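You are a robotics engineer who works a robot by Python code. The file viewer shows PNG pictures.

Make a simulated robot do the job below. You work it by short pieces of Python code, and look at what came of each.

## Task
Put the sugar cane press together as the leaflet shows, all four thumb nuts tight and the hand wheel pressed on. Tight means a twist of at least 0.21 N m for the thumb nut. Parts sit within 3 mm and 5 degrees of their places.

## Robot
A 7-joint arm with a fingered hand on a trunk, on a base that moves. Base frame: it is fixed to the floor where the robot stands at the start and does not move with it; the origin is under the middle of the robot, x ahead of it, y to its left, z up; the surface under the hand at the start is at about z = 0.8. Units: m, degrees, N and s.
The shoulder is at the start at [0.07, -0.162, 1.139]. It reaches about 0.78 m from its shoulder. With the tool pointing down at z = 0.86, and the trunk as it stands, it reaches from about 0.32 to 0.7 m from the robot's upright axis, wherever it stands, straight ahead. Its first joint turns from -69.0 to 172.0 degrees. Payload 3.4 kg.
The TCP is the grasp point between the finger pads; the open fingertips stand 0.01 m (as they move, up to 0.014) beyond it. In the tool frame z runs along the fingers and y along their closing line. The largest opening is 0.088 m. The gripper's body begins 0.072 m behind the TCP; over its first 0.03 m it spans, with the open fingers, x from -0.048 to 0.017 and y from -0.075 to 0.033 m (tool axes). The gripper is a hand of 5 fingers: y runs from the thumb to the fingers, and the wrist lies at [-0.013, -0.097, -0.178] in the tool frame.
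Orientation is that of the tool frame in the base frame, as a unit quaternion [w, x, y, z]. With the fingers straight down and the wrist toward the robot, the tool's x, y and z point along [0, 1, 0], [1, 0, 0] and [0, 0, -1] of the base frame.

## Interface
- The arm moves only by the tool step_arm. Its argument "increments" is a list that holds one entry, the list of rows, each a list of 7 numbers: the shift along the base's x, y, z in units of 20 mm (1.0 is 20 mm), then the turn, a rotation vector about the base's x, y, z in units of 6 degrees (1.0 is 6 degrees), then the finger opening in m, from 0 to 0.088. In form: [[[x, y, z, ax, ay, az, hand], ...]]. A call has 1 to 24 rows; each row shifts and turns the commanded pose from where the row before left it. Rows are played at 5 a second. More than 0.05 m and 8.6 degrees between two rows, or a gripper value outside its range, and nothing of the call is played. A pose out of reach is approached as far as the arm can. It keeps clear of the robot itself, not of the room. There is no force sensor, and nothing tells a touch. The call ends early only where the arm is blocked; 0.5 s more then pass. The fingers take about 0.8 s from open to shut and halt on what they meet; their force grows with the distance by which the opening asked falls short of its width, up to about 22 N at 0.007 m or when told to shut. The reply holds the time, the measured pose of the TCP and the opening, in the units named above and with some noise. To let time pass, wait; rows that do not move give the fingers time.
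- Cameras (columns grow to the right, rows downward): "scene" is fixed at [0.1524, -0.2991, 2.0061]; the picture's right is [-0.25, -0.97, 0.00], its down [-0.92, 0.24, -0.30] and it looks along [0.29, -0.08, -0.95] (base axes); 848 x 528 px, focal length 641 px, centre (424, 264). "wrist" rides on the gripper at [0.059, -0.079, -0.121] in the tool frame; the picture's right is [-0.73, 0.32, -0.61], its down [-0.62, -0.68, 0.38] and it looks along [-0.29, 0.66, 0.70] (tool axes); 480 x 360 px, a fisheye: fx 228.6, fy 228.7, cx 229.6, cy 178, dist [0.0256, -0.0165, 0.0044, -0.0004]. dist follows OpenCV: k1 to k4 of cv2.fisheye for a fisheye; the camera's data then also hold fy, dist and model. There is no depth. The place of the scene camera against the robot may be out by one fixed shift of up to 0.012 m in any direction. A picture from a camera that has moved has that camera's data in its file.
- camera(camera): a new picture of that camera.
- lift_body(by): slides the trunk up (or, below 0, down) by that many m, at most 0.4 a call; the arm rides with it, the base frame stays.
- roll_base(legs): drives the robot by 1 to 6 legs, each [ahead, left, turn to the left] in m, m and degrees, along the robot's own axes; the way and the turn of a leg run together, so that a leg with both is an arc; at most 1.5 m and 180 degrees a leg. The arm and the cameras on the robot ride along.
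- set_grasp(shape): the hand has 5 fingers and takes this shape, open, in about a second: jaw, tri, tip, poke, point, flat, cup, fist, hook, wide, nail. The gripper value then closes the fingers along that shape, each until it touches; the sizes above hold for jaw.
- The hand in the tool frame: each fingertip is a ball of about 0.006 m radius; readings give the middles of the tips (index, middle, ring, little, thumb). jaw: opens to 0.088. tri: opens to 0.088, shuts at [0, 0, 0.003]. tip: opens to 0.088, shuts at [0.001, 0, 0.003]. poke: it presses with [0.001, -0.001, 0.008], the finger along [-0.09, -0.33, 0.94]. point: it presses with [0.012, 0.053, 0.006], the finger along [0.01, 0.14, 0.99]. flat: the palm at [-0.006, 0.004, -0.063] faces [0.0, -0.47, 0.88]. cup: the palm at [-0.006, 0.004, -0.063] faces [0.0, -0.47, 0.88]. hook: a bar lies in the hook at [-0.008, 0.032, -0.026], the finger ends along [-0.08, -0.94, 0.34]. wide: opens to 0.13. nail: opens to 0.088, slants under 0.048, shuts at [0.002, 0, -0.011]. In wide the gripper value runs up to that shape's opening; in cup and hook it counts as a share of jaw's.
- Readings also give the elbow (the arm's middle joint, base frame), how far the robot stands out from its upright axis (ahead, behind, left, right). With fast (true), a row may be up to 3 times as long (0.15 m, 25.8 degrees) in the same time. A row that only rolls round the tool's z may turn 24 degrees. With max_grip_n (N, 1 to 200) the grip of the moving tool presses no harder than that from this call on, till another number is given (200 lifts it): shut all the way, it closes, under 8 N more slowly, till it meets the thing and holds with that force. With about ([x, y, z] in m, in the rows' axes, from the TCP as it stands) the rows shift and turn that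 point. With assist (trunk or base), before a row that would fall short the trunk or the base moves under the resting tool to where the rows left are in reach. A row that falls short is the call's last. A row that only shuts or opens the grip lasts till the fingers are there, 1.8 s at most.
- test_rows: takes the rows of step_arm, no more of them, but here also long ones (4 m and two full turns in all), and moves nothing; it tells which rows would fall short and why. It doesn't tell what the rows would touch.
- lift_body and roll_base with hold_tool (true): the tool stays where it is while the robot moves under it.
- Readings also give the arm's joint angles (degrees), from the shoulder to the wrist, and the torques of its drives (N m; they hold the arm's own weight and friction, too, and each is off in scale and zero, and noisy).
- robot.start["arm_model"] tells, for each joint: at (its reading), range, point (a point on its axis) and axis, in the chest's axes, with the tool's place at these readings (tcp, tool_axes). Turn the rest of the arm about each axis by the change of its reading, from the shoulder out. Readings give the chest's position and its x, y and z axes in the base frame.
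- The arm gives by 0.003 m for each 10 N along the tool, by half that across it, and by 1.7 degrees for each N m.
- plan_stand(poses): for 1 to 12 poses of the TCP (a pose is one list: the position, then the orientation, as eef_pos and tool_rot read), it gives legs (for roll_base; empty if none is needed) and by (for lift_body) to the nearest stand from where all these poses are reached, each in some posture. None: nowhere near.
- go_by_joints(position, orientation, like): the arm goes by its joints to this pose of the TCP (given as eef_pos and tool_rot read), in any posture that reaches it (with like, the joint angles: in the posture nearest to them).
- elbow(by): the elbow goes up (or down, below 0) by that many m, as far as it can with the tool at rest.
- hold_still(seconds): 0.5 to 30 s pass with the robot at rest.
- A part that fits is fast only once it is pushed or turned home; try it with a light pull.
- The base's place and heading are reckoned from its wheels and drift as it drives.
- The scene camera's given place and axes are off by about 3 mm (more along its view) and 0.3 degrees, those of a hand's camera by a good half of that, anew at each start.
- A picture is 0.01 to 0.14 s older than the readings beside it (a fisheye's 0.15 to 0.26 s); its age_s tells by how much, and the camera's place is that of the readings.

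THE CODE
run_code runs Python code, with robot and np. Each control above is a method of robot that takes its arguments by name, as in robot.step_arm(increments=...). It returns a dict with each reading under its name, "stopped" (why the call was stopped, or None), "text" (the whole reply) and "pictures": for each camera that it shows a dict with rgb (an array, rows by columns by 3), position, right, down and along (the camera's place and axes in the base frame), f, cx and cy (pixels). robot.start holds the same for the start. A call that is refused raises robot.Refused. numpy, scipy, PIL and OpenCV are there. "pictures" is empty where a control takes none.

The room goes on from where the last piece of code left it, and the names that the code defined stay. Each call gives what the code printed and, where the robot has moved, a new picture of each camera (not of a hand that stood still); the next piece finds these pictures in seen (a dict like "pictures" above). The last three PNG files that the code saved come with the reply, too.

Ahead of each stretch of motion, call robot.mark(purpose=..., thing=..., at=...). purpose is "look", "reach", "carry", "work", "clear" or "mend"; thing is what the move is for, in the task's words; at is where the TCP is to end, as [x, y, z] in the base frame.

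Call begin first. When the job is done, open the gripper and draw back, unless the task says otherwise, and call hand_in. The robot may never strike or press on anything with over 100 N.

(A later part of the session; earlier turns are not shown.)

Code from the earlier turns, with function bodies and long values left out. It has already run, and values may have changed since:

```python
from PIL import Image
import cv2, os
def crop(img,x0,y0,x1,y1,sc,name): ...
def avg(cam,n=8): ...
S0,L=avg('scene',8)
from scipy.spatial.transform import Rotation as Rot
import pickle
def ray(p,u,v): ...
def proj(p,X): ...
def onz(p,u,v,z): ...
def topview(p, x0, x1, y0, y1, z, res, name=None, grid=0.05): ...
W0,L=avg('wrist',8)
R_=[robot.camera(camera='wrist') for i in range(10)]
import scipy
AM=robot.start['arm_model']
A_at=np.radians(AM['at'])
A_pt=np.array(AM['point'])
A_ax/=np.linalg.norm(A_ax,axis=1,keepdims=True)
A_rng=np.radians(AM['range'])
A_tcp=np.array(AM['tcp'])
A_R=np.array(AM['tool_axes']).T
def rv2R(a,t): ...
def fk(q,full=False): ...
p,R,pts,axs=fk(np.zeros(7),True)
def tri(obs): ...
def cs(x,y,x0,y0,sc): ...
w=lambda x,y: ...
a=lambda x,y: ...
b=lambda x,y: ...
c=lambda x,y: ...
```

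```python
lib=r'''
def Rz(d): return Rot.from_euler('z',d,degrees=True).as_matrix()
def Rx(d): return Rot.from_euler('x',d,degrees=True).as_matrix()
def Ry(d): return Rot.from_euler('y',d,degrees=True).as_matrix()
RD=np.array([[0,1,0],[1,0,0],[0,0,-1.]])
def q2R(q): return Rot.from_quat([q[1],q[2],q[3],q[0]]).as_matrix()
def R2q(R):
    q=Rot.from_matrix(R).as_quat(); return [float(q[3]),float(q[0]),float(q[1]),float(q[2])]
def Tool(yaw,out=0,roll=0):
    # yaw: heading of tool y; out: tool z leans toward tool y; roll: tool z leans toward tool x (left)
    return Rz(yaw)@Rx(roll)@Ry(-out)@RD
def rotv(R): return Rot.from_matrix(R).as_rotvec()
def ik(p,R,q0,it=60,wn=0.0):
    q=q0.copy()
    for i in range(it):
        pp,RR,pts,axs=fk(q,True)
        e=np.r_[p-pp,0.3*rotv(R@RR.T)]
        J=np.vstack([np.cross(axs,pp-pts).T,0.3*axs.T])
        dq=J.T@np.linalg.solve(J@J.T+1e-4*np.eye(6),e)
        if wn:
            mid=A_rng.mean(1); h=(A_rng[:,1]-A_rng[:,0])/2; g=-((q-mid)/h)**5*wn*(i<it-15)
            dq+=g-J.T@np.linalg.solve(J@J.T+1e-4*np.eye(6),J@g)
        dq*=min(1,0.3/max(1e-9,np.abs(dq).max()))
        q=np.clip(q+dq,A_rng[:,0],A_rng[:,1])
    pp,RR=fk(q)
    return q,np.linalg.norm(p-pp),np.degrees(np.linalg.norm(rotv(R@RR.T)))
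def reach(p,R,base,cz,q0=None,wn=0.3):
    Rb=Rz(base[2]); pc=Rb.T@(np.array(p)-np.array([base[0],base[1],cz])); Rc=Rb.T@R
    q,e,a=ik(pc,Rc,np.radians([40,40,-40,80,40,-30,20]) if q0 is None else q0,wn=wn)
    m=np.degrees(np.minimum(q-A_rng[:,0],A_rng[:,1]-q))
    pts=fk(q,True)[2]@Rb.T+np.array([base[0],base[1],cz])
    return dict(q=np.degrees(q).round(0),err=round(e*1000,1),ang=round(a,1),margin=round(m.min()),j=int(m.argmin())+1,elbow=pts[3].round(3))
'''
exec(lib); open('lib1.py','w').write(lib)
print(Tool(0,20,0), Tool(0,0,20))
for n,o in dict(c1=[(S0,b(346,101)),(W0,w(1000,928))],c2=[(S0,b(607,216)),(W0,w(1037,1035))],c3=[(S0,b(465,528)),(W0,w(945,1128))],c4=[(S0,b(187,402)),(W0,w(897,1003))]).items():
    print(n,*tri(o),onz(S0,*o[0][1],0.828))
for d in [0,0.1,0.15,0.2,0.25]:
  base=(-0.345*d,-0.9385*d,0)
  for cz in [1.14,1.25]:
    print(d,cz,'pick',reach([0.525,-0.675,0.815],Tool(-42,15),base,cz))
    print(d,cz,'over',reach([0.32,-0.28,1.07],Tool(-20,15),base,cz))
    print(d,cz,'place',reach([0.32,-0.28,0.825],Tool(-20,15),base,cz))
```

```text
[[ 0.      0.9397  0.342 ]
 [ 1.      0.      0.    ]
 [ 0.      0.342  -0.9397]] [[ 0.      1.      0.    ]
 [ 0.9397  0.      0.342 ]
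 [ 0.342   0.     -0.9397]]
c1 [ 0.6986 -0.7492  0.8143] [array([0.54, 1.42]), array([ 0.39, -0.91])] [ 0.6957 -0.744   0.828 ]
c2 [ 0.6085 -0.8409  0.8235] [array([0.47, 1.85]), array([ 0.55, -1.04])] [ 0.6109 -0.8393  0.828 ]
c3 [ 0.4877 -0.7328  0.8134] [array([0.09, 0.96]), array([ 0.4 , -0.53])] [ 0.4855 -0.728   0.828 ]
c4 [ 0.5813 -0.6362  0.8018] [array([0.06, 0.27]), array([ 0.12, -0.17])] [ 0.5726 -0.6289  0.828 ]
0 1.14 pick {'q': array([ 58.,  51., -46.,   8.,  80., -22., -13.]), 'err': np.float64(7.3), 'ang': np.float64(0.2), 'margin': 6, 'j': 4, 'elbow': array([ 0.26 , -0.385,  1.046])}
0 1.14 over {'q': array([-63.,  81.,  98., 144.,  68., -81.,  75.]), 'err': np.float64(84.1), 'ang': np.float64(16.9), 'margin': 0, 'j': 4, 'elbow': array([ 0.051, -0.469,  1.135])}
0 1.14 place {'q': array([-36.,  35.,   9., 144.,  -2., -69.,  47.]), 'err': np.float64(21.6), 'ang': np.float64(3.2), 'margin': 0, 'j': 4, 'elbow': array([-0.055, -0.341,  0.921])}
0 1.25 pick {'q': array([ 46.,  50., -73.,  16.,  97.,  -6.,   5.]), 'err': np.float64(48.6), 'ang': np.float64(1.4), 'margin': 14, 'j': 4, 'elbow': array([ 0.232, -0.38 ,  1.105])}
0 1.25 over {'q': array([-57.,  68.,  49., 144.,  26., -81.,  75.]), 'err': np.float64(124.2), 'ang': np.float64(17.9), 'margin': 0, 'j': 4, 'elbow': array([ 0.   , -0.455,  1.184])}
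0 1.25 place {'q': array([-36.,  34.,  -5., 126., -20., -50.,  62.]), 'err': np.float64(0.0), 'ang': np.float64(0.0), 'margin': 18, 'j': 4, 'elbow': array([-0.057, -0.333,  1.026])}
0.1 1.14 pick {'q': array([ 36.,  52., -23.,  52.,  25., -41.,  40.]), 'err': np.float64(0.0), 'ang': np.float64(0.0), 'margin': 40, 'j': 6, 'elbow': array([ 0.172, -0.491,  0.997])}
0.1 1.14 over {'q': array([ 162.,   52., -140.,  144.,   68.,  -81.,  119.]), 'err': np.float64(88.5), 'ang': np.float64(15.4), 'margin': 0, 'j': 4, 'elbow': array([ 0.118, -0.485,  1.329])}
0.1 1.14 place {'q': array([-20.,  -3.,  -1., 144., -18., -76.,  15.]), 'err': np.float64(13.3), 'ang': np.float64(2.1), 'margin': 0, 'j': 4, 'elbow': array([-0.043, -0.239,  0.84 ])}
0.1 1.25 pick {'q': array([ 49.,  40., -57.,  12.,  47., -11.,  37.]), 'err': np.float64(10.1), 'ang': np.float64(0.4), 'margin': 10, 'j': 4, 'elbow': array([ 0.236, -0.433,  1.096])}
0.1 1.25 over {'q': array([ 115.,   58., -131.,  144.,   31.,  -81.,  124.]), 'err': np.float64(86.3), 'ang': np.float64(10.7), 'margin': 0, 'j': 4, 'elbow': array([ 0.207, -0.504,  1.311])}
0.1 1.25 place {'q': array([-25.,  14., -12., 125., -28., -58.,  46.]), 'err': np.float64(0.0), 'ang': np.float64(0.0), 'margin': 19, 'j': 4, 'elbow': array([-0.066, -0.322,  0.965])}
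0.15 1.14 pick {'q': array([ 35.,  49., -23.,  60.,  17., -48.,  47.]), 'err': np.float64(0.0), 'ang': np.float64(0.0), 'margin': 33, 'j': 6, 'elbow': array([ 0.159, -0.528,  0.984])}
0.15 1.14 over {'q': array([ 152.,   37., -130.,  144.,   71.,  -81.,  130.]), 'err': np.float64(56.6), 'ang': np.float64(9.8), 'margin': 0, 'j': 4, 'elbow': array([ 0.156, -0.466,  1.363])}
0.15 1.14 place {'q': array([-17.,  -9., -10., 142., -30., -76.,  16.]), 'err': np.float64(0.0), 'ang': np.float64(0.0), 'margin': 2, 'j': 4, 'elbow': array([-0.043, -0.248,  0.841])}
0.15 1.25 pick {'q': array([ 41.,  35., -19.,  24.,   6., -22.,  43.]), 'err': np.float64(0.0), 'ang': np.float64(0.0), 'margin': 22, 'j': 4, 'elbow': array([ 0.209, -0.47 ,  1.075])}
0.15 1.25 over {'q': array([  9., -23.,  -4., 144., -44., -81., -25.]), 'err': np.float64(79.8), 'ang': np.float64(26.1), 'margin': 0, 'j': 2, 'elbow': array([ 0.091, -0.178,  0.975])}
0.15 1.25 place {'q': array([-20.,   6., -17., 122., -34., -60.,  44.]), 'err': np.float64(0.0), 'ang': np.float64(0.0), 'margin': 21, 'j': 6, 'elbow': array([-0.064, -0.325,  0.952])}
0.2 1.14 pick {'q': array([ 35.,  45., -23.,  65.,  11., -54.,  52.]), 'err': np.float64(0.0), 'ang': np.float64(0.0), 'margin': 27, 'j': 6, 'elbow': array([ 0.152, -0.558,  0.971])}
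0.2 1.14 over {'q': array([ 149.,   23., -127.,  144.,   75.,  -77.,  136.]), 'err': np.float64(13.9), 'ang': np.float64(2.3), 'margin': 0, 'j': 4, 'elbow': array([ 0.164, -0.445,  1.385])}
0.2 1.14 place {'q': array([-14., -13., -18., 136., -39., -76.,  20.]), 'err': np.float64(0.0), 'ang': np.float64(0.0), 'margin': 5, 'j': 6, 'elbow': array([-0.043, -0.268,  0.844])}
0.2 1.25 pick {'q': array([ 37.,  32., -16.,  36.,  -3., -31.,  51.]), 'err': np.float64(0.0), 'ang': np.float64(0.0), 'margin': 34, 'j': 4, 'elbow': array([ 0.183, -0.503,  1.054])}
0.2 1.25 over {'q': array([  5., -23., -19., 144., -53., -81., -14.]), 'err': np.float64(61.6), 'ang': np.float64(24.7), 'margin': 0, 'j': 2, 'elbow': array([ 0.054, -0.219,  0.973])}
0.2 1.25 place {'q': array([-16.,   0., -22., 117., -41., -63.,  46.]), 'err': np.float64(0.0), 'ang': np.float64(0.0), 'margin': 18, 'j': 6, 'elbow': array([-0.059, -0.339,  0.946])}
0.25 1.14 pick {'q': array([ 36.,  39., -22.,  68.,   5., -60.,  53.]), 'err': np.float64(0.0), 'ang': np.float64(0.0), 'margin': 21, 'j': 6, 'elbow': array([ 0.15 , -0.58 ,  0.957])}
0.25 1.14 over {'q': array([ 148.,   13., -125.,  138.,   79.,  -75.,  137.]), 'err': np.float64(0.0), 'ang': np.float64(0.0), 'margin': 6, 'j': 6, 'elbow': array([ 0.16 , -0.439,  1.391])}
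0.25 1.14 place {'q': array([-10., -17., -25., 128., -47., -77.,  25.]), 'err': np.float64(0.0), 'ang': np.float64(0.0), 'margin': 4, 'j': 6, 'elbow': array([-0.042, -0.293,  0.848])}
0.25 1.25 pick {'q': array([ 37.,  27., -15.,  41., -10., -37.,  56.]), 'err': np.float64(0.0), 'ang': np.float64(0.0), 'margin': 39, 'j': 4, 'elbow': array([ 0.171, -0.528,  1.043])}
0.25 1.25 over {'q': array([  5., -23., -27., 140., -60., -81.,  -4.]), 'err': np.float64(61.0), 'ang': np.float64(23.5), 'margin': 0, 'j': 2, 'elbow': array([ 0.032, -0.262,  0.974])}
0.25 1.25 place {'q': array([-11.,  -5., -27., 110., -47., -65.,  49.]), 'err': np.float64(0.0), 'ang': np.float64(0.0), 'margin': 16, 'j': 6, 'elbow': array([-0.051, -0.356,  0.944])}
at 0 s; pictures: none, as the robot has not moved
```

```python
TH=-20.2
fv=Rz(TH)[:,0]; lv=Rz(TH)[:,1]
def FL(F,L,z=0): return fv*F+lv*L+np.array([0,0,z])
def toFL(p): p=np.asarray(p); return np.stack([p@fv,p@lv,p[...,2]],-1)
seeds=[np.radians(s) for s in ([40,40,-40,80,40,-30,20],[10,20,-20,90,-20,-50,30],[90,60,-80,100,70,-60,40])]
def best(p,R,base,cz):
    rs=[reach(p,R,base,cz,s) for s in seeds]
    return max(rs,key=lambda r:r['margin']-r['err']*2-r['ang']*5)
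def sc(r): return int(r['margin']-r['err']*2-r['ang']*5)
for (F,L,h) in [(0,-0.25,0),(-0.04,-0.3,0),(0,-0.25,-20),(-0.03,-0.25,-20),(0,-0.18,-20),(0,-0.18,-35),(0,-0.12,-35)]:
    base=(*FL(F,L)[:2],h)
    print((F,L,h),'pick',[sc(best([0.525,-0.675,0.815],Tool(-42,15),base,cz)) for cz in (1.1,1.2,1.3)],
      'over',[sc(best([0.32,-0.28,1.07],Tool(-20,15),base,cz)) for cz in (1.2,1.3,1.4,1.45)],
      'place',[sc(best([0.32,-0.28,0.825],Tool(-20,15),base,cz)) for cz in (1.2,1.3,1.4)])
```

```text
(0, -0.25, 0) pick [23, 34, -8] over [4, 0, 6, 11] place [11, 20, 25]
(-0.04, -0.3, 0) pick [25, 29, -76] over [5, 0, 4, 9] place [9, 18, 23]
(0, -0.25, -20) pick [27, 8, -90] over [7, 0, 6, 12] place [11, 19, 19]
(-0.03, -0.25, -20) pick [23, -54, -141] over [8, 0, 6, 11] place [11, 19, 18]
(0, -0.18, -20) pick [34, 3, -98] over [5, -1, 7, 14] place [13, 25, 30]
(0, -0.18, -35) pick [-13, -78, -178] over [8, 0, 8, 14] place [14, 23, 22]
(0, -0.12, -35) pick [-50, -103, -192] over [7, -3, 7, 15] place [15, 30, 31]
at 0 s; pictures: none, as the robot has not moved
```

```python
LOG=[]
def st(r,show=True):
    global LAST
    LAST=r
    if show:
        R=q2R(r['tool_rot'])
        print('t',r['time_s'],'stop',r['stopped'],'pos',r['eef_pos'],'q',r['tool_rot'],'w',r['gripper_width'],'\n  j',r['joint angles'],'tau',r['joint torques'],'elb',r['elbow'],'base',r['robot x, y, heading'],'cz',r['chest position'][2])
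    return r
robot.mark(purpose='reach',thing='tray',at=[0.525,-0.675,0.815])
r=st(robot.roll_base(legs=[[-0.05,-0.195,-20]]))
print(r['text'])
```

```text
t 2.1 stop None pos [0.3244, -0.5461, 1.1185] q [-0.002, 0.818, 0.575, 0.001] w 0.0876 
  j [117.8, 57.2, -93.7, 109.1, 81.5, -80.8, 52.8] tau [10.03, -3.34, 5.94, -1.46, -0.48, 0.22, 0.07] elb [0.0041, -0.6424, 1.226] base [-0.0833, -0.178, -20.1] cz 1.1385
time_s: 2.1
eef_pos: [0.3244, -0.5461, 1.1185]
tool_rot: [-0.002, 0.818, 0.575, 0.001]
gripper_width: 0.0876
shape: jaw
fingertips: [[0.0047, 0.0485, 0.0018], [-0.0094, 0.0498, 0.0026], [-0.0234, 0.0505, -0.0001], [-0.0365, 0.0482, -0.0162], [0.0002, -0.0505, 0.0008]]
joint angles: [117.8, 57.2, -93.7, 109.1, 81.5, -80.8, 52.8]
joint torques: [10.03, -3.34, 5.94, -1.46, -0.48, 0.22, 0.07]
elbow: [0.0041, -0.6424, 1.226]
trunk travel left (down, up): [-0.625, 0.315]
robot x, y, heading: [-0.0833, -0.178, -20.1]
stands out: [0.571, 0.261, 0.261, 0.474]
chest position: [-0.0819, -0.1819, 1.1385]
chest axes: [[0.9408, -0.3389, -0.0005], [0.3389, 0.9408, 0.0025], [-0.0004, -0.0026, 1.0]]
at 2 s; pictures: scene, wrist
```

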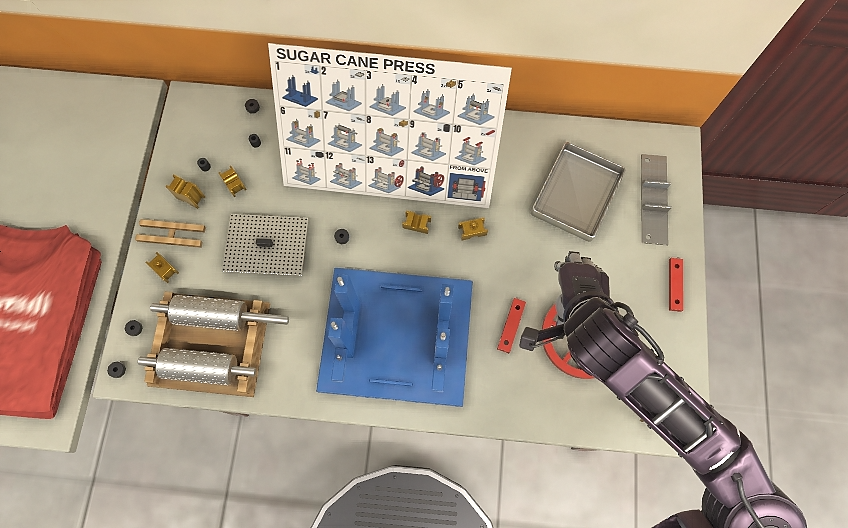

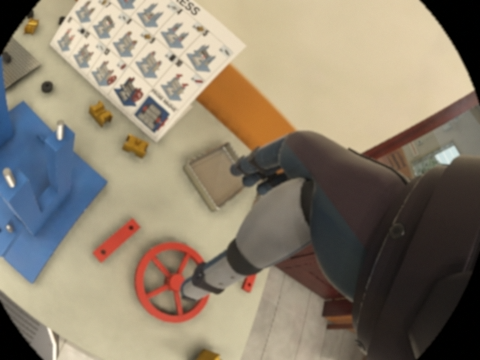

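```python
PICS={}
def snap(name,n=4,scene=True):
    W,_=avg('wrist',n); W['stand']=STAND; W['read']={k:v for k,v in LAST.items() if k not in('pictures','text')}
    PICS['W'+name]=W; globals()['W'+name]=W
    if scene:
        S,_=avg('scene',n); PICS['S'+name]=S; globals()['S'+name]=S
    pickle.dump(PICS,open('pics.pkl','wb'))
STAND=0; W0['stand']=0; W0['read']={k:v for k,v in robot.start.items() if k not in('pictures','text')}; PICS['W0']=W0; PICS['S0']=S0
STAND=1; snap('1',8)
def zoom(p,x0,y0,x1,y1,sc,name=None,pts=None,lines=None,gamma=1.0,tick=10):
    img=p['rgb'] if isinstance(p,dict) else p
    x0,y0,x1,y1=[int(round(t)) for t in (x0,y0,x1,y1)]
    M=np.array([[1/sc,0,x0],[0,1/sc,y0]],float)   # zoom px (X,Y) -> source px x0+X/sc
    im=cv2.warpAffine(img,M,(int((x1-x0)*sc),int((y1-y0)*sc)),flags=cv2.INTER_CUBIC|cv2.WARP_INVERSE_MAP)
    if gamma!=1: im=(255*(im/255.)**gamma).astype(np.uint8)
    im=np.ascontiguousarray(im)
    if lines is not None:
        for l in lines:
            col=(0,255,0)
            if isinstance(l,tuple): l,col=l
            q=((np.asarray(l)-[x0,y0])*sc*16).round().clip(-1e6,1e6).astype(np.int32)
            cv2.polylines(im,[q],False,col,1,cv2.LINE_AA,4)
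    if pts is not None:
        for t in pts:
            q=((np.asarray(t[:2])-[x0,y0])*sc).round().clip(-1e5,1e5).astype(int); cv2.circle(im,(int(q[0]),int(q[1])),2,(255,0,255),-1)
    if tick:
        for x in range(-(-x0//tick)*tick,x1,tick):
            X=int((x-x0)*sc); cv2.line(im,(X,0),(X,6),(255,255,0),1)
            if x%(2*tick)==0: cv2.putText(im,str(x),(X+2,16),0,0.4,(255,255,0),1)
        for y in range(-(-y0//tick)*tick,y1,tick):
            Y=int((y-y0)*sc); cv2.line(im,(0,Y),(6,Y),(255,255,0),1)
            if y%(2*tick)==0: cv2.putText(im,str(y),(8,Y+4),0,0.4,(255,255,0),1)
    if name: Image.fromarray(im).save(name)
    return im
zoom(S1,305,255,485,415,8,'a.png',gamma=0.8)
zoom(W1,0,80,130,290,6,'b.png',gamma=0.7)
zoom(W0,30,230,240,360,6,'c.png',gamma=0.7);
```

```text
at 2 s; pictures: a.png, b.png, c.png
```

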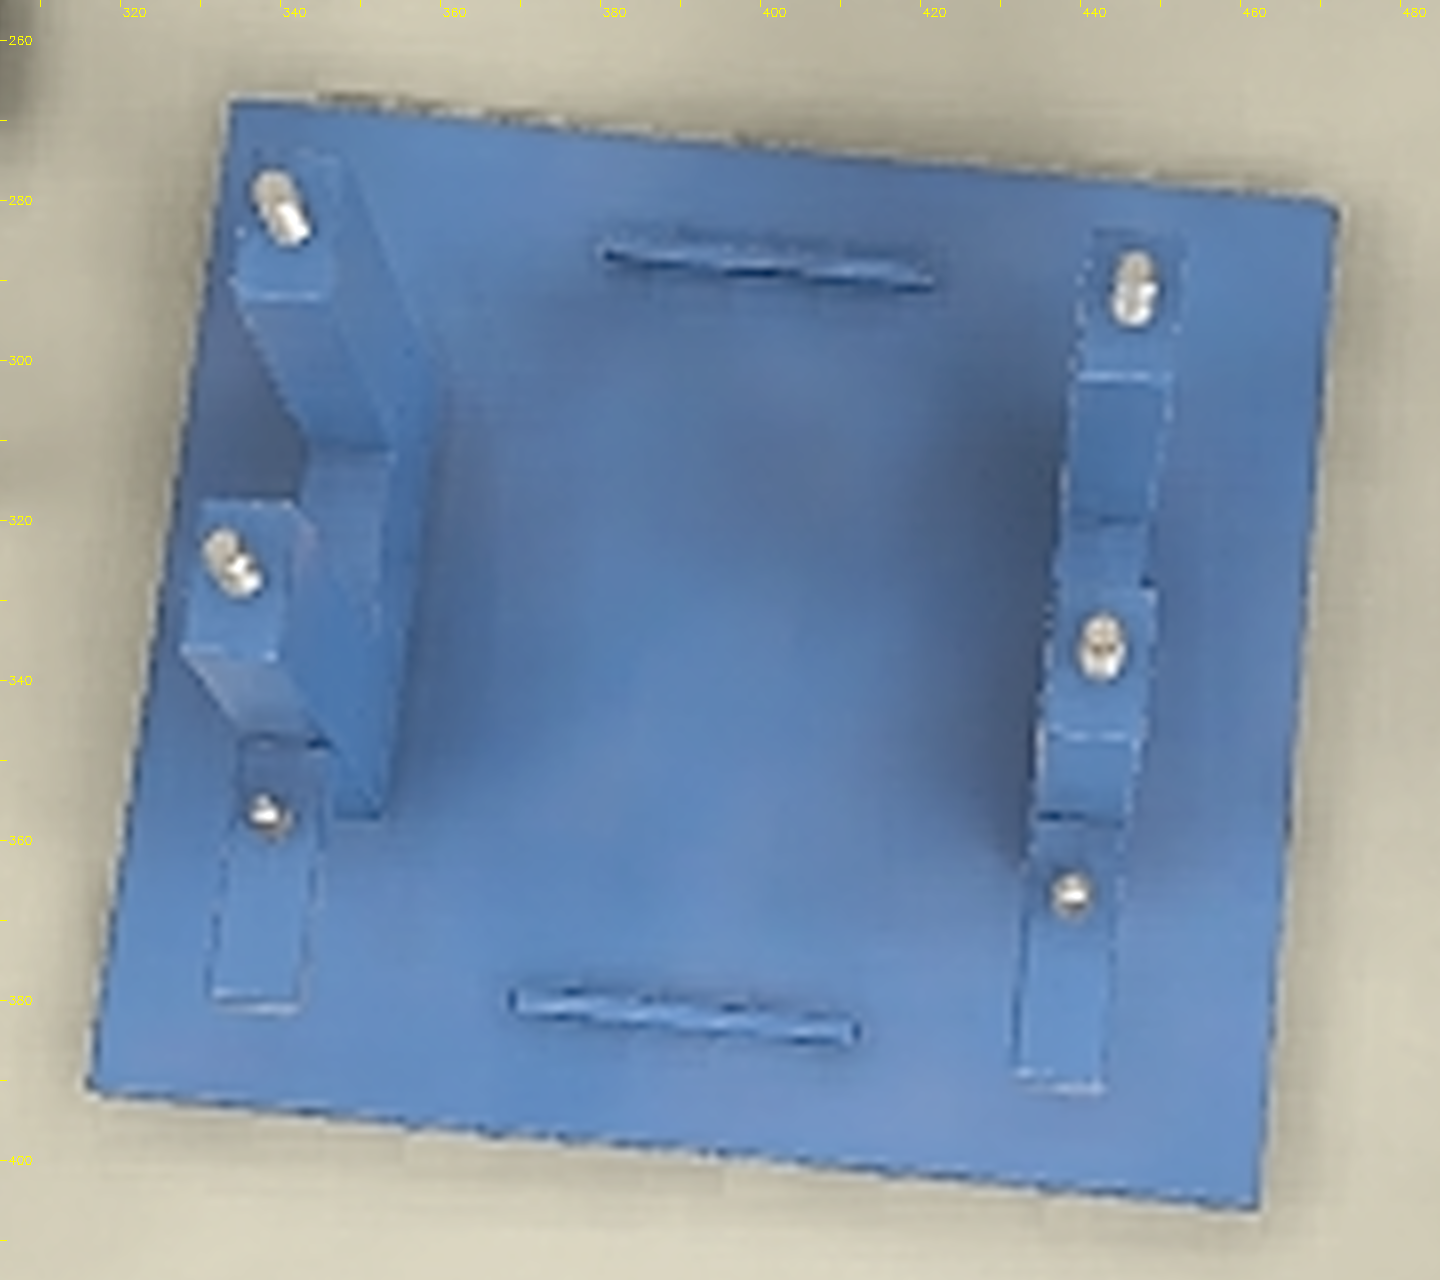

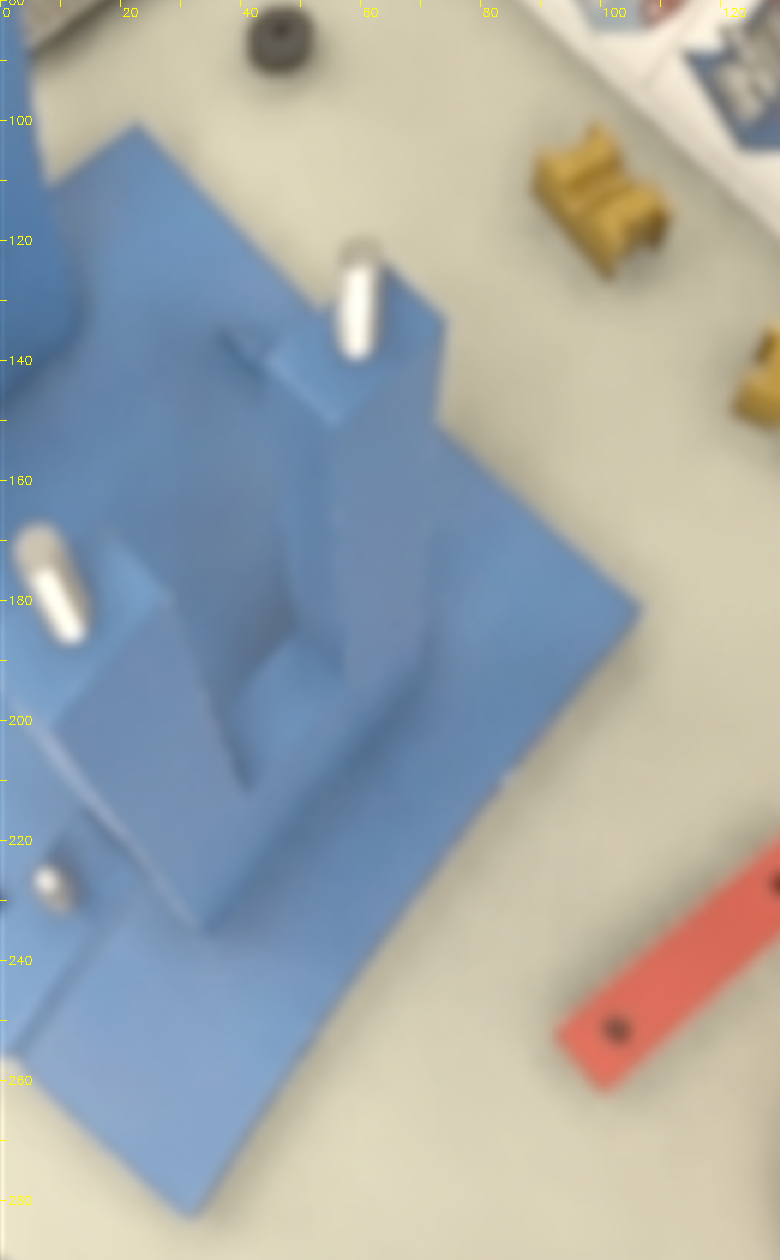

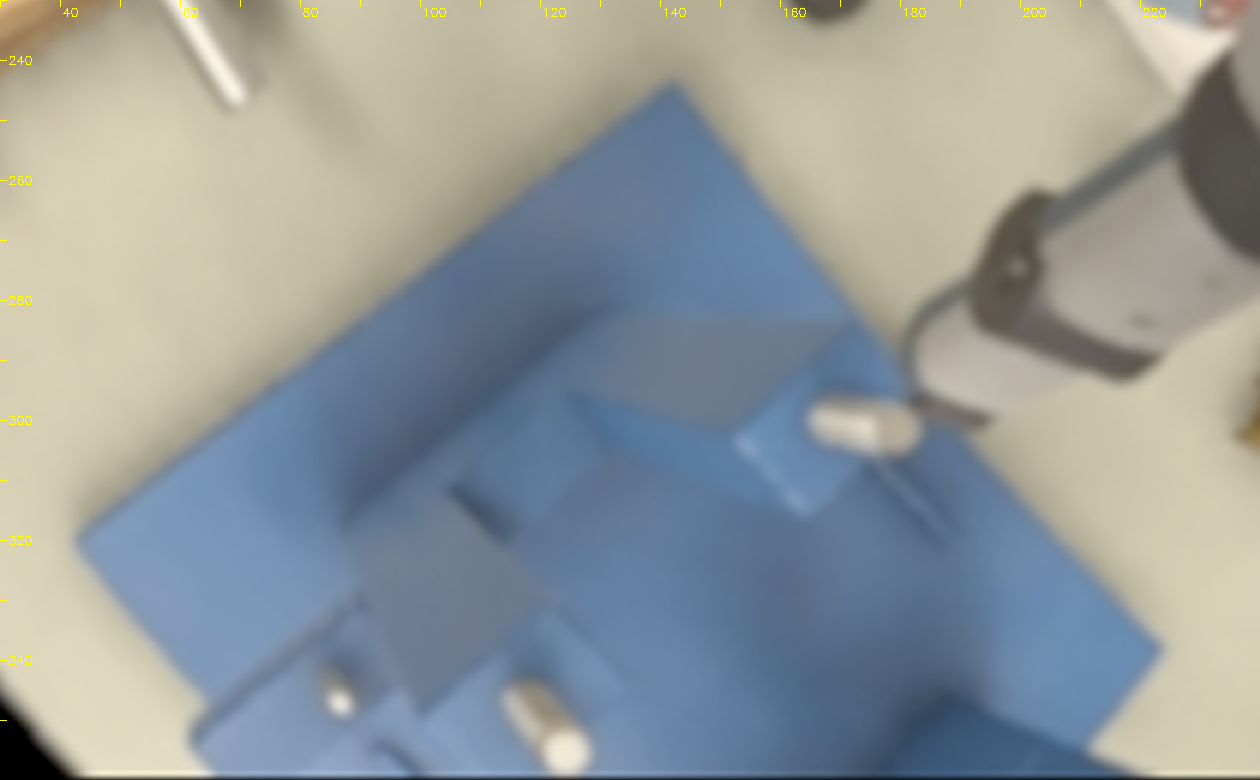

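```python
lib=r'''
# ---------- general parameter store and bundle adjustment ----------
if 'PV' not in globals():
    PV={}; PP={}   # value, prior (mean, sigma)
def par(n,v,s,force=False):
    if n not in PV or force: PV[n]=float(v); PP[n]=(float(v),float(s))
def RV(v):
    t=np.linalg.norm(v)
    return rv2R(np.asarray(v)/t,t) if t>1e-12 else np.eye(3)
def rz(d):
    c,s=np.cos(np.radians(d)),np.sin(np.radians(d)); return np.array([[c,-s,0],[s,c,0],[0,0,1.]])
def g3(P,n): return np.array([P[n+'x'],P[n+'y'],P[n+'z']])
def par3(n,v,s,force=False):
    for k,a in zip('xyz',v): par(n+k,a,s,force)
STP=globals().get('STP',{})
def standT(P,k):
    # odometry frame -> world
    if k==0: return np.eye(3),np.zeros(3)
    R=rz(P['st%da'%k]); c=STP[k]
    return R,c-R@c+np.array([P['st%dx'%k],P['st%dy'%k],0])
def newstand(k,xy,prev=None,s=0.006):
    STP[k]=np.array([xy[0],xy[1],0.]); d=np.zeros(3); a=0
    if prev:
        R,t=standT(PV,prev); d=R@STP[k]+t-STP[k]; a=PV['st%da'%prev]
    par('st%dx'%k,d[0],s,True); par('st%dy'%k,d[1],s,True); par('st%da'%k,a,0.7,True)
def cam(P,name):
    p=PICS[name]; M=np.array([p['right'],p['down'],p['along']],float); o=np.array(p['position'],float)
    U,_,Vt=np.linalg.svd(M); M=U@Vt
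    if name[0]=='S':
        o=o+g3(P,'sc_t'); M=RV(np.radians(g3(P,'sc_r')))@M
    else:
        o=o+M.T@g3(P,'wc_t'); M=RV(np.radians(g3(P,'wc_r')))@M
        if name+'tx' in P:
            o=o+g3(P,name+'t'); M=RV(np.radians(g3(P,name+'r')))@M
        R,t=standT(P,p['stand']); o=R@o+t; M=M@R.T
    q={k:p[k] for k in('f','cx','cy','fy','dist','model','rgb') if k in p}
    q.update(position=o,right=M[0],down=M[1],along=M[2]); return q
def C(name): return cam(PV,name)
def pressT(P): return rz(P['pr_a']),np.array([P['pr_x'],P['pr_y'],P['tab']])
def PW(X,P=None):
    R,t=pressT(P or PV); return np.asarray(X,float)@R.T+t
def WP(X,P=None):
    R,t=pressT(P or PV); return (np.asarray(X,float)-t)@R
class Rec(dict):
    def __init__(s,d): super().__init__(d); s.used=set()
    def __getitem__(s,k): s.used.add(k); return dict.__getitem__(s,k)
def solve(blocks,free=None,fixed=(),iters=6,verbose=False,c=1.5):
    # blocks: functions P -> whitened residuals; robust Gauss-Newton with priors
    uses=[]
    for f in blocks:
        r=Rec(PV); f(r); uses.append(r.used)
    names=sorted(set().union(*uses))
    if free is not None: names=[n for n in names if any(n.startswith(x) for x in free)]
    names=[n for n in names if not any(n.startswith(x) for x in fixed) and PP[n][1]>0]
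    ix={n:i for i,n in enumerate(names)}; sg=np.array([PP[n][1] for n in names]); mu=np.array([PP[n][0] for n in names])
    for it in range(iters):
        H=np.eye(len(names)); g=(np.array([PV[n] for n in names])-mu)/sg
        for f,u in zip(blocks,uses):
            r0=f(PV); ns=[n for n in u if n in ix]
            if not ns or len(r0)==0: continue
            J=np.zeros((len(r0),len(ns)))
            for j,n in enumerate(ns):
                h=PP[n][1]*1e-3; v=PV[n]; PV[n]=v+h; J[:,j]=(f(PV)-r0)/1e-3; PV[n]=v
            w=np.ones(len(r0)) if (it==0 and iters>4) or getattr(f,'lin',False) else 1/(1+(r0/(c*getattr(f,'c',1)))**2)
            I=[ix[n] for n in ns]; H[np.ix_(I,I)]+=J.T@(J*w[:,None]); g[I]+=J.T@(w*r0)
        d=-np.linalg.solve(H,g)
        for n,x,s in zip(names,d,sg): PV[n]+=x*s
    sd=np.sqrt(np.diag(np.linalg.inv(H)))*sg
    return dict(zip(names,sd))
def show(sd,pre=('',)):
    out=[]
    for n in sd:
        if any(n.startswith(x) for x in pre):
            ang=PP[n][1]>0.045 and (n.endswith('a') or n[-2]=='r')
            out.append('%s=%.2f(%.2f)'%(n,PV[n],sd[n]) if ang else '%s=%.1f(%.1f)'%(n,PV[n]*1e3,sd[n]*1e3))
    print('  '.join(out))
def ptblock(name,obs,sig=0.35):
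    uv=np.array([o[1] for o in obs],float)
    def f(P): return ((proj(cam(P,name),np.array([o[0](P) for o in obs]))-uv)/sig).ravel()
    f.name=name; f.sig=sig
    return f
def Z(x0,y0,sc): return lambda x,y:(x0+x/sc,y0+y/sc)
'''
exec(lib); open('lib2.py','w').write(lib)
par3('sc_t',[0,0,0],0.008); par3('sc_r',[0,0,0],0.3); par3('wc_t',[0,0,0],0.002); par3('wc_r',[0,0,0],0.2)
newstand(1,LAST['robot x, y, heading'])
par('pr_x',0.40,0.04); par('pr_y',-0.31,0.04); par('pr_a',-20.3,3); par('tab',0.8,0.01)
for n,v in dict(px=.12,py=.135,t0=.01,yc=.085,hy=.009,x1=.02,x2=.05,zt=.215,zs=.06,xs=.035,zst=.238,xb=.11,zb=.12,xp=.065,zp=.13,xr=.09,yr=.04,zr=.015,xo=0,yo=0).items(): par('m_'+n,v,0.02)
def pp(fn): return lambda P: PW(fn(lambda k:P['m_'+k]),P)
def plate(sx,sy,top=1): return pp(lambda m:[sx*m('px')+m('xo'),sy*m('py')+m('yo'),m('t0')*top])
def stud(sx,sy): return pp(lambda m:[sx*m('xs'),sy*m('yc'),m('zst')])
def post(sx,sy,xk,out,zk): return pp(lambda m:[sx*m(xk),sy*(m('yc')+out*m('hy')),m(zk)])
def pin(sy): return pp(lambda m:[-m('xp'),sy*m('yc'),m('zp')])
def rib(sx,sy): return pp(lambda m:[sx*m('xr'),sy*m('yr'),m('zr')])
z=Z(305,255,8)
oS=[(plate(1,1),z(230,101)),(plate(1,-1),z(1338,205)),(plate(-1,-1),z(1262,1205)),(plate(-1,1),z(88,1085)),
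 (stud(1,1),z(272,188)),(stud(-1,1),z(222,547)),(stud(1,-1),z(1137,270)),(stud(-1,-1),z(1102,633)),
 (post(1,1,'x1',-1,'zt'),z(330,298)),(post(-1,1,'x1',1,'zt'),z(203,499)),(post(-1,1,'x1',-1,'zt'),z(293,503)),(post(-1,1,'x2',-1,'zt'),z(275,658)),(post(-1,1,'x2',1,'zt'),z(184,651)),
 (post(1,-1,'x2',-1,'zt'),z(1097,230)),(post(1,-1,'x2',1,'zt'),z(1187,238)),(post(1,-1,'x1',1,'zt'),z(1172,379)),(post(1,-1,'x1',-1,'zt'),z(1078,373)),
 (post(-1,-1,'x1',1,'zt'),z(1156,592)),(post(-1,-1,'x2',1,'zt'),z(1140,738)),(post(-1,-1,'x2',-1,'zt'),z(1043,732)),
 (post(1,1,'x1',1,'zs'),z(308,446)),(post(1,1,'x1',-1,'zs'),z(393,452)),(post(1,-1,'x1',-1,'zs'),z(1068,517)),(post(1,-1,'x1',1,'zs'),z(1150,522)),
 (post(-1,1,'x2',1,'zb'),z(243,737)),(post(-1,1,'x2',-1,'zb'),z(330,745)),(post(-1,-1,'x2',-1,'zb'),z(1038,815)),(post(-1,-1,'x2',1,'zb'),z(1124,822)),
 (post(-1,1,'xb',1,'zb'),z(211,1000)),(post(-1,1,'xb',-1,'zb'),z(298,1008)),(post(-1,-1,'xb',-1,'zb'),z(1015,1078)),(post(-1,-1,'xb',1,'zb'),z(1103,1087)),
 (pin(1),z(265,812)),(pin(-1),z(1072,890)),(post(-1,1,'x2',-1,'t0'),z(382,819)),(rib(1,1),z(603,245)),(rib(1,-1),z(932,275)),(rib(-1,1),z(512,998)),(rib(-1,-1),z(860,1031))]
z=Z(0,80,6)
oW1=[(plate(1,1),z(137,122)),(plate(1,-1),z(643,606)),(plate(-1,-1),z(190,1220)),(stud(1,-1),z(362,257)),(stud(-1,-1),z(37,545)),
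 (post(1,-1,'x2',1,'zt'),z(446,320)),(post(1,-1,'x1',1,'zt'),z(335,425)),(post(1,-1,'x1',-1,'zt'),z(268,360)),
 (post(-1,-1,'x1',1,'zt'),z(170,597)),(post(-1,-1,'x2',1,'zt'),z(52,728)),(post(-1,-1,'x1',-1,'zt'),z(108,530)),
 (post(1,-1,'x1',-1,'zs'),z(295,632)),(post(1,-1,'x1',1,'zs'),z(345,690)),(post(-1,-1,'x1',1,'zs'),z(248,790)),(post(-1,-1,'x2',1,'t0'),z(205,930)),(pin(-1),z(45,880))]
z=Z(30,230,6)
oW0=[(plate(1,1),z(675,79)),(plate(-1,1),z(75,540)),(plate(1,-1),z(1164,650)),(stud(1,1),z(897,428)),(stud(-1,1),z(566,752)),
 (post(1,1,'x1',1,'zt'),z(735,435)),(post(1,1,'x1',-1,'zt'),z(807,516)),(post(1,1,'x2',1,'zt'),z(845,322)),(post(-1,1,'x1',1,'zt'),z(548,592)),(post(-1,1,'x2',1,'zt'),z(418,718)),
 (post(1,1,'x1',1,'zs'),z(568,393)),(post(-1,1,'x1',1,'zs'),z(450,485)),(pin(1),z(340,703)),(post(-1,1,'xb',1,'zb'),z(193,738))]
PP['m_t0']=(0.01,0.002)
BL=[ptblock('S1',oS),ptblock('W1',oW1,0.5),ptblock('W0',oW0,0.5)]
sd=solve(BL,iters=10); show(sd)
for f in BL: print(f.name,(f(PV)*f.sig).reshape(-1,2).round(1).tolist())
```

```text
m_hy=9.4(0.1)  m_px=119.4(1.0)  m_py=135.4(1.1)  m_t0=10.0(1.9)  m_x1=21.4(0.2)  m_x2=51.5(0.5)  m_xb=107.8(0.9)  m_xo=0.3(0.5)  m_xp=70.8(0.7)  m_xr=90.2(0.8)  m_xs=36.3(0.4)  m_yc=85.6(0.7)  m_yo=0.2(0.4)  m_yr=40.0(0.5)  m_zb=109.2(2.6)  m_zp=132.0(2.7)  m_zr=17.9(3.2)  m_zs=76.0(2.6)  m_zst=234.8(2.8)  m_zt=207.1(2.6)  pr_a=-20.17(0.19)  pr_x=396.9(2.0)  pr_y=-309.3(2.4)  sc_rx=0.08(0.11)  sc_ry=-0.01(0.10)  sc_rz=0.07(0.18)  sc_tx=-0.2(3.4)  sc_ty=-0.1(2.8)  sc_tz=-0.3(6.3)  st1a=0.09(0.22)  st1x=-0.6(1.8)  st1y=-0.9(3.0)  tab=800.9(4.5)  wc_rx=0.06(0.14)  wc_ry=-0.09(0.12)  wc_rz=0.06(0.14)  wc_tx=0.0(1.9)  wc_ty=-0.0(1.9)  wc_tz=0.1(1.9)
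S1 [[0.2, -0.0], [-0.0, -0.1], [-0.2, -0.2], [-0.1, 0.3], [-0.0, -0.0], [-0.2, 0.0], [0.0, -0.1], [0.3, -0.1], [-0.6, 0.4], [0.0, 0.0], [0.5, 0.7], [0.1, -0.1], [-0.3, -0.3], [-0.6, -0.2], [-0.3, -0.1], [0.1, 0.3], [0.1, -0.0], [-0.2, -0.2], [0.2, 0.4], [0.4, -0.0], [0.3, -0.2], [-0.0, 0.0], [-0.4, -0.1], [-0.2, 0.3], [0.4, -0.0], [0.4, 0.0], [-0.0, -0.2], [0.1, 0.0], [-0.1, -0.1], [-0.1, -0.1], [-0.2, 0.0], [-0.1, -0.0], [-0.1, 0.1], [0.5, 0.2], [-0.1, 0.2], [0.1, -0.1], [0.5, 0.1], [0.0, -0.1], [-0.1, 0.0]]
W1 [[-0.4, -0.2], [0.0, 0.3], [0.3, -0.4], [-0.1, -0.6], [0.3, 0.8], [0.2, 0.8], [-0.2, 0.3], [-0.0, 0.2], [-0.5, -0.4], [-0.4, -0.1], [-1.5, -1.3], [0.7, -0.3], [0.7, -2.2], [-0.4, 1.7], [1.0, 1.4], [0.3, -0.2]]
W0 [[-0.0, 0.3], [-0.2, 0.1], [0.4, 0.0], [0.0, 0.2], [0.0, -0.6], [-0.2, 0.1], [-0.4, -0.4], [1.4, 0.1], [0.6, 1.4], [0.2, -0.3], [-0.2, -0.6], [-1.1, 1.4], [0.2, 0.1], [-0.7, -0.0]]
at 2 s; pictures: none, as the robot has not moved
```

```python
ims=[zoom(S1,cx-24,cy-24,cx+24,cy+24,10,gamma=0.8) for cx,cy in [(417,222),(472,228),(233,181),(185,191),(162,267)]]+[zoom(S0,659-24,410-24,659+24,410+24,10,gamma=0.8)]
Image.fromarray(np.vstack([np.hstack(ims[:3]),np.hstack(ims[3:])])).save('a.png')
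zoom(S1,520,135,680,255,9,'b.png',gamma=0.9)
zoom(W1,80,85,260,220,7,'c.png',gamma=0.9);
```

```text
at 2 s; pictures: a.png, b.png, c.png
```

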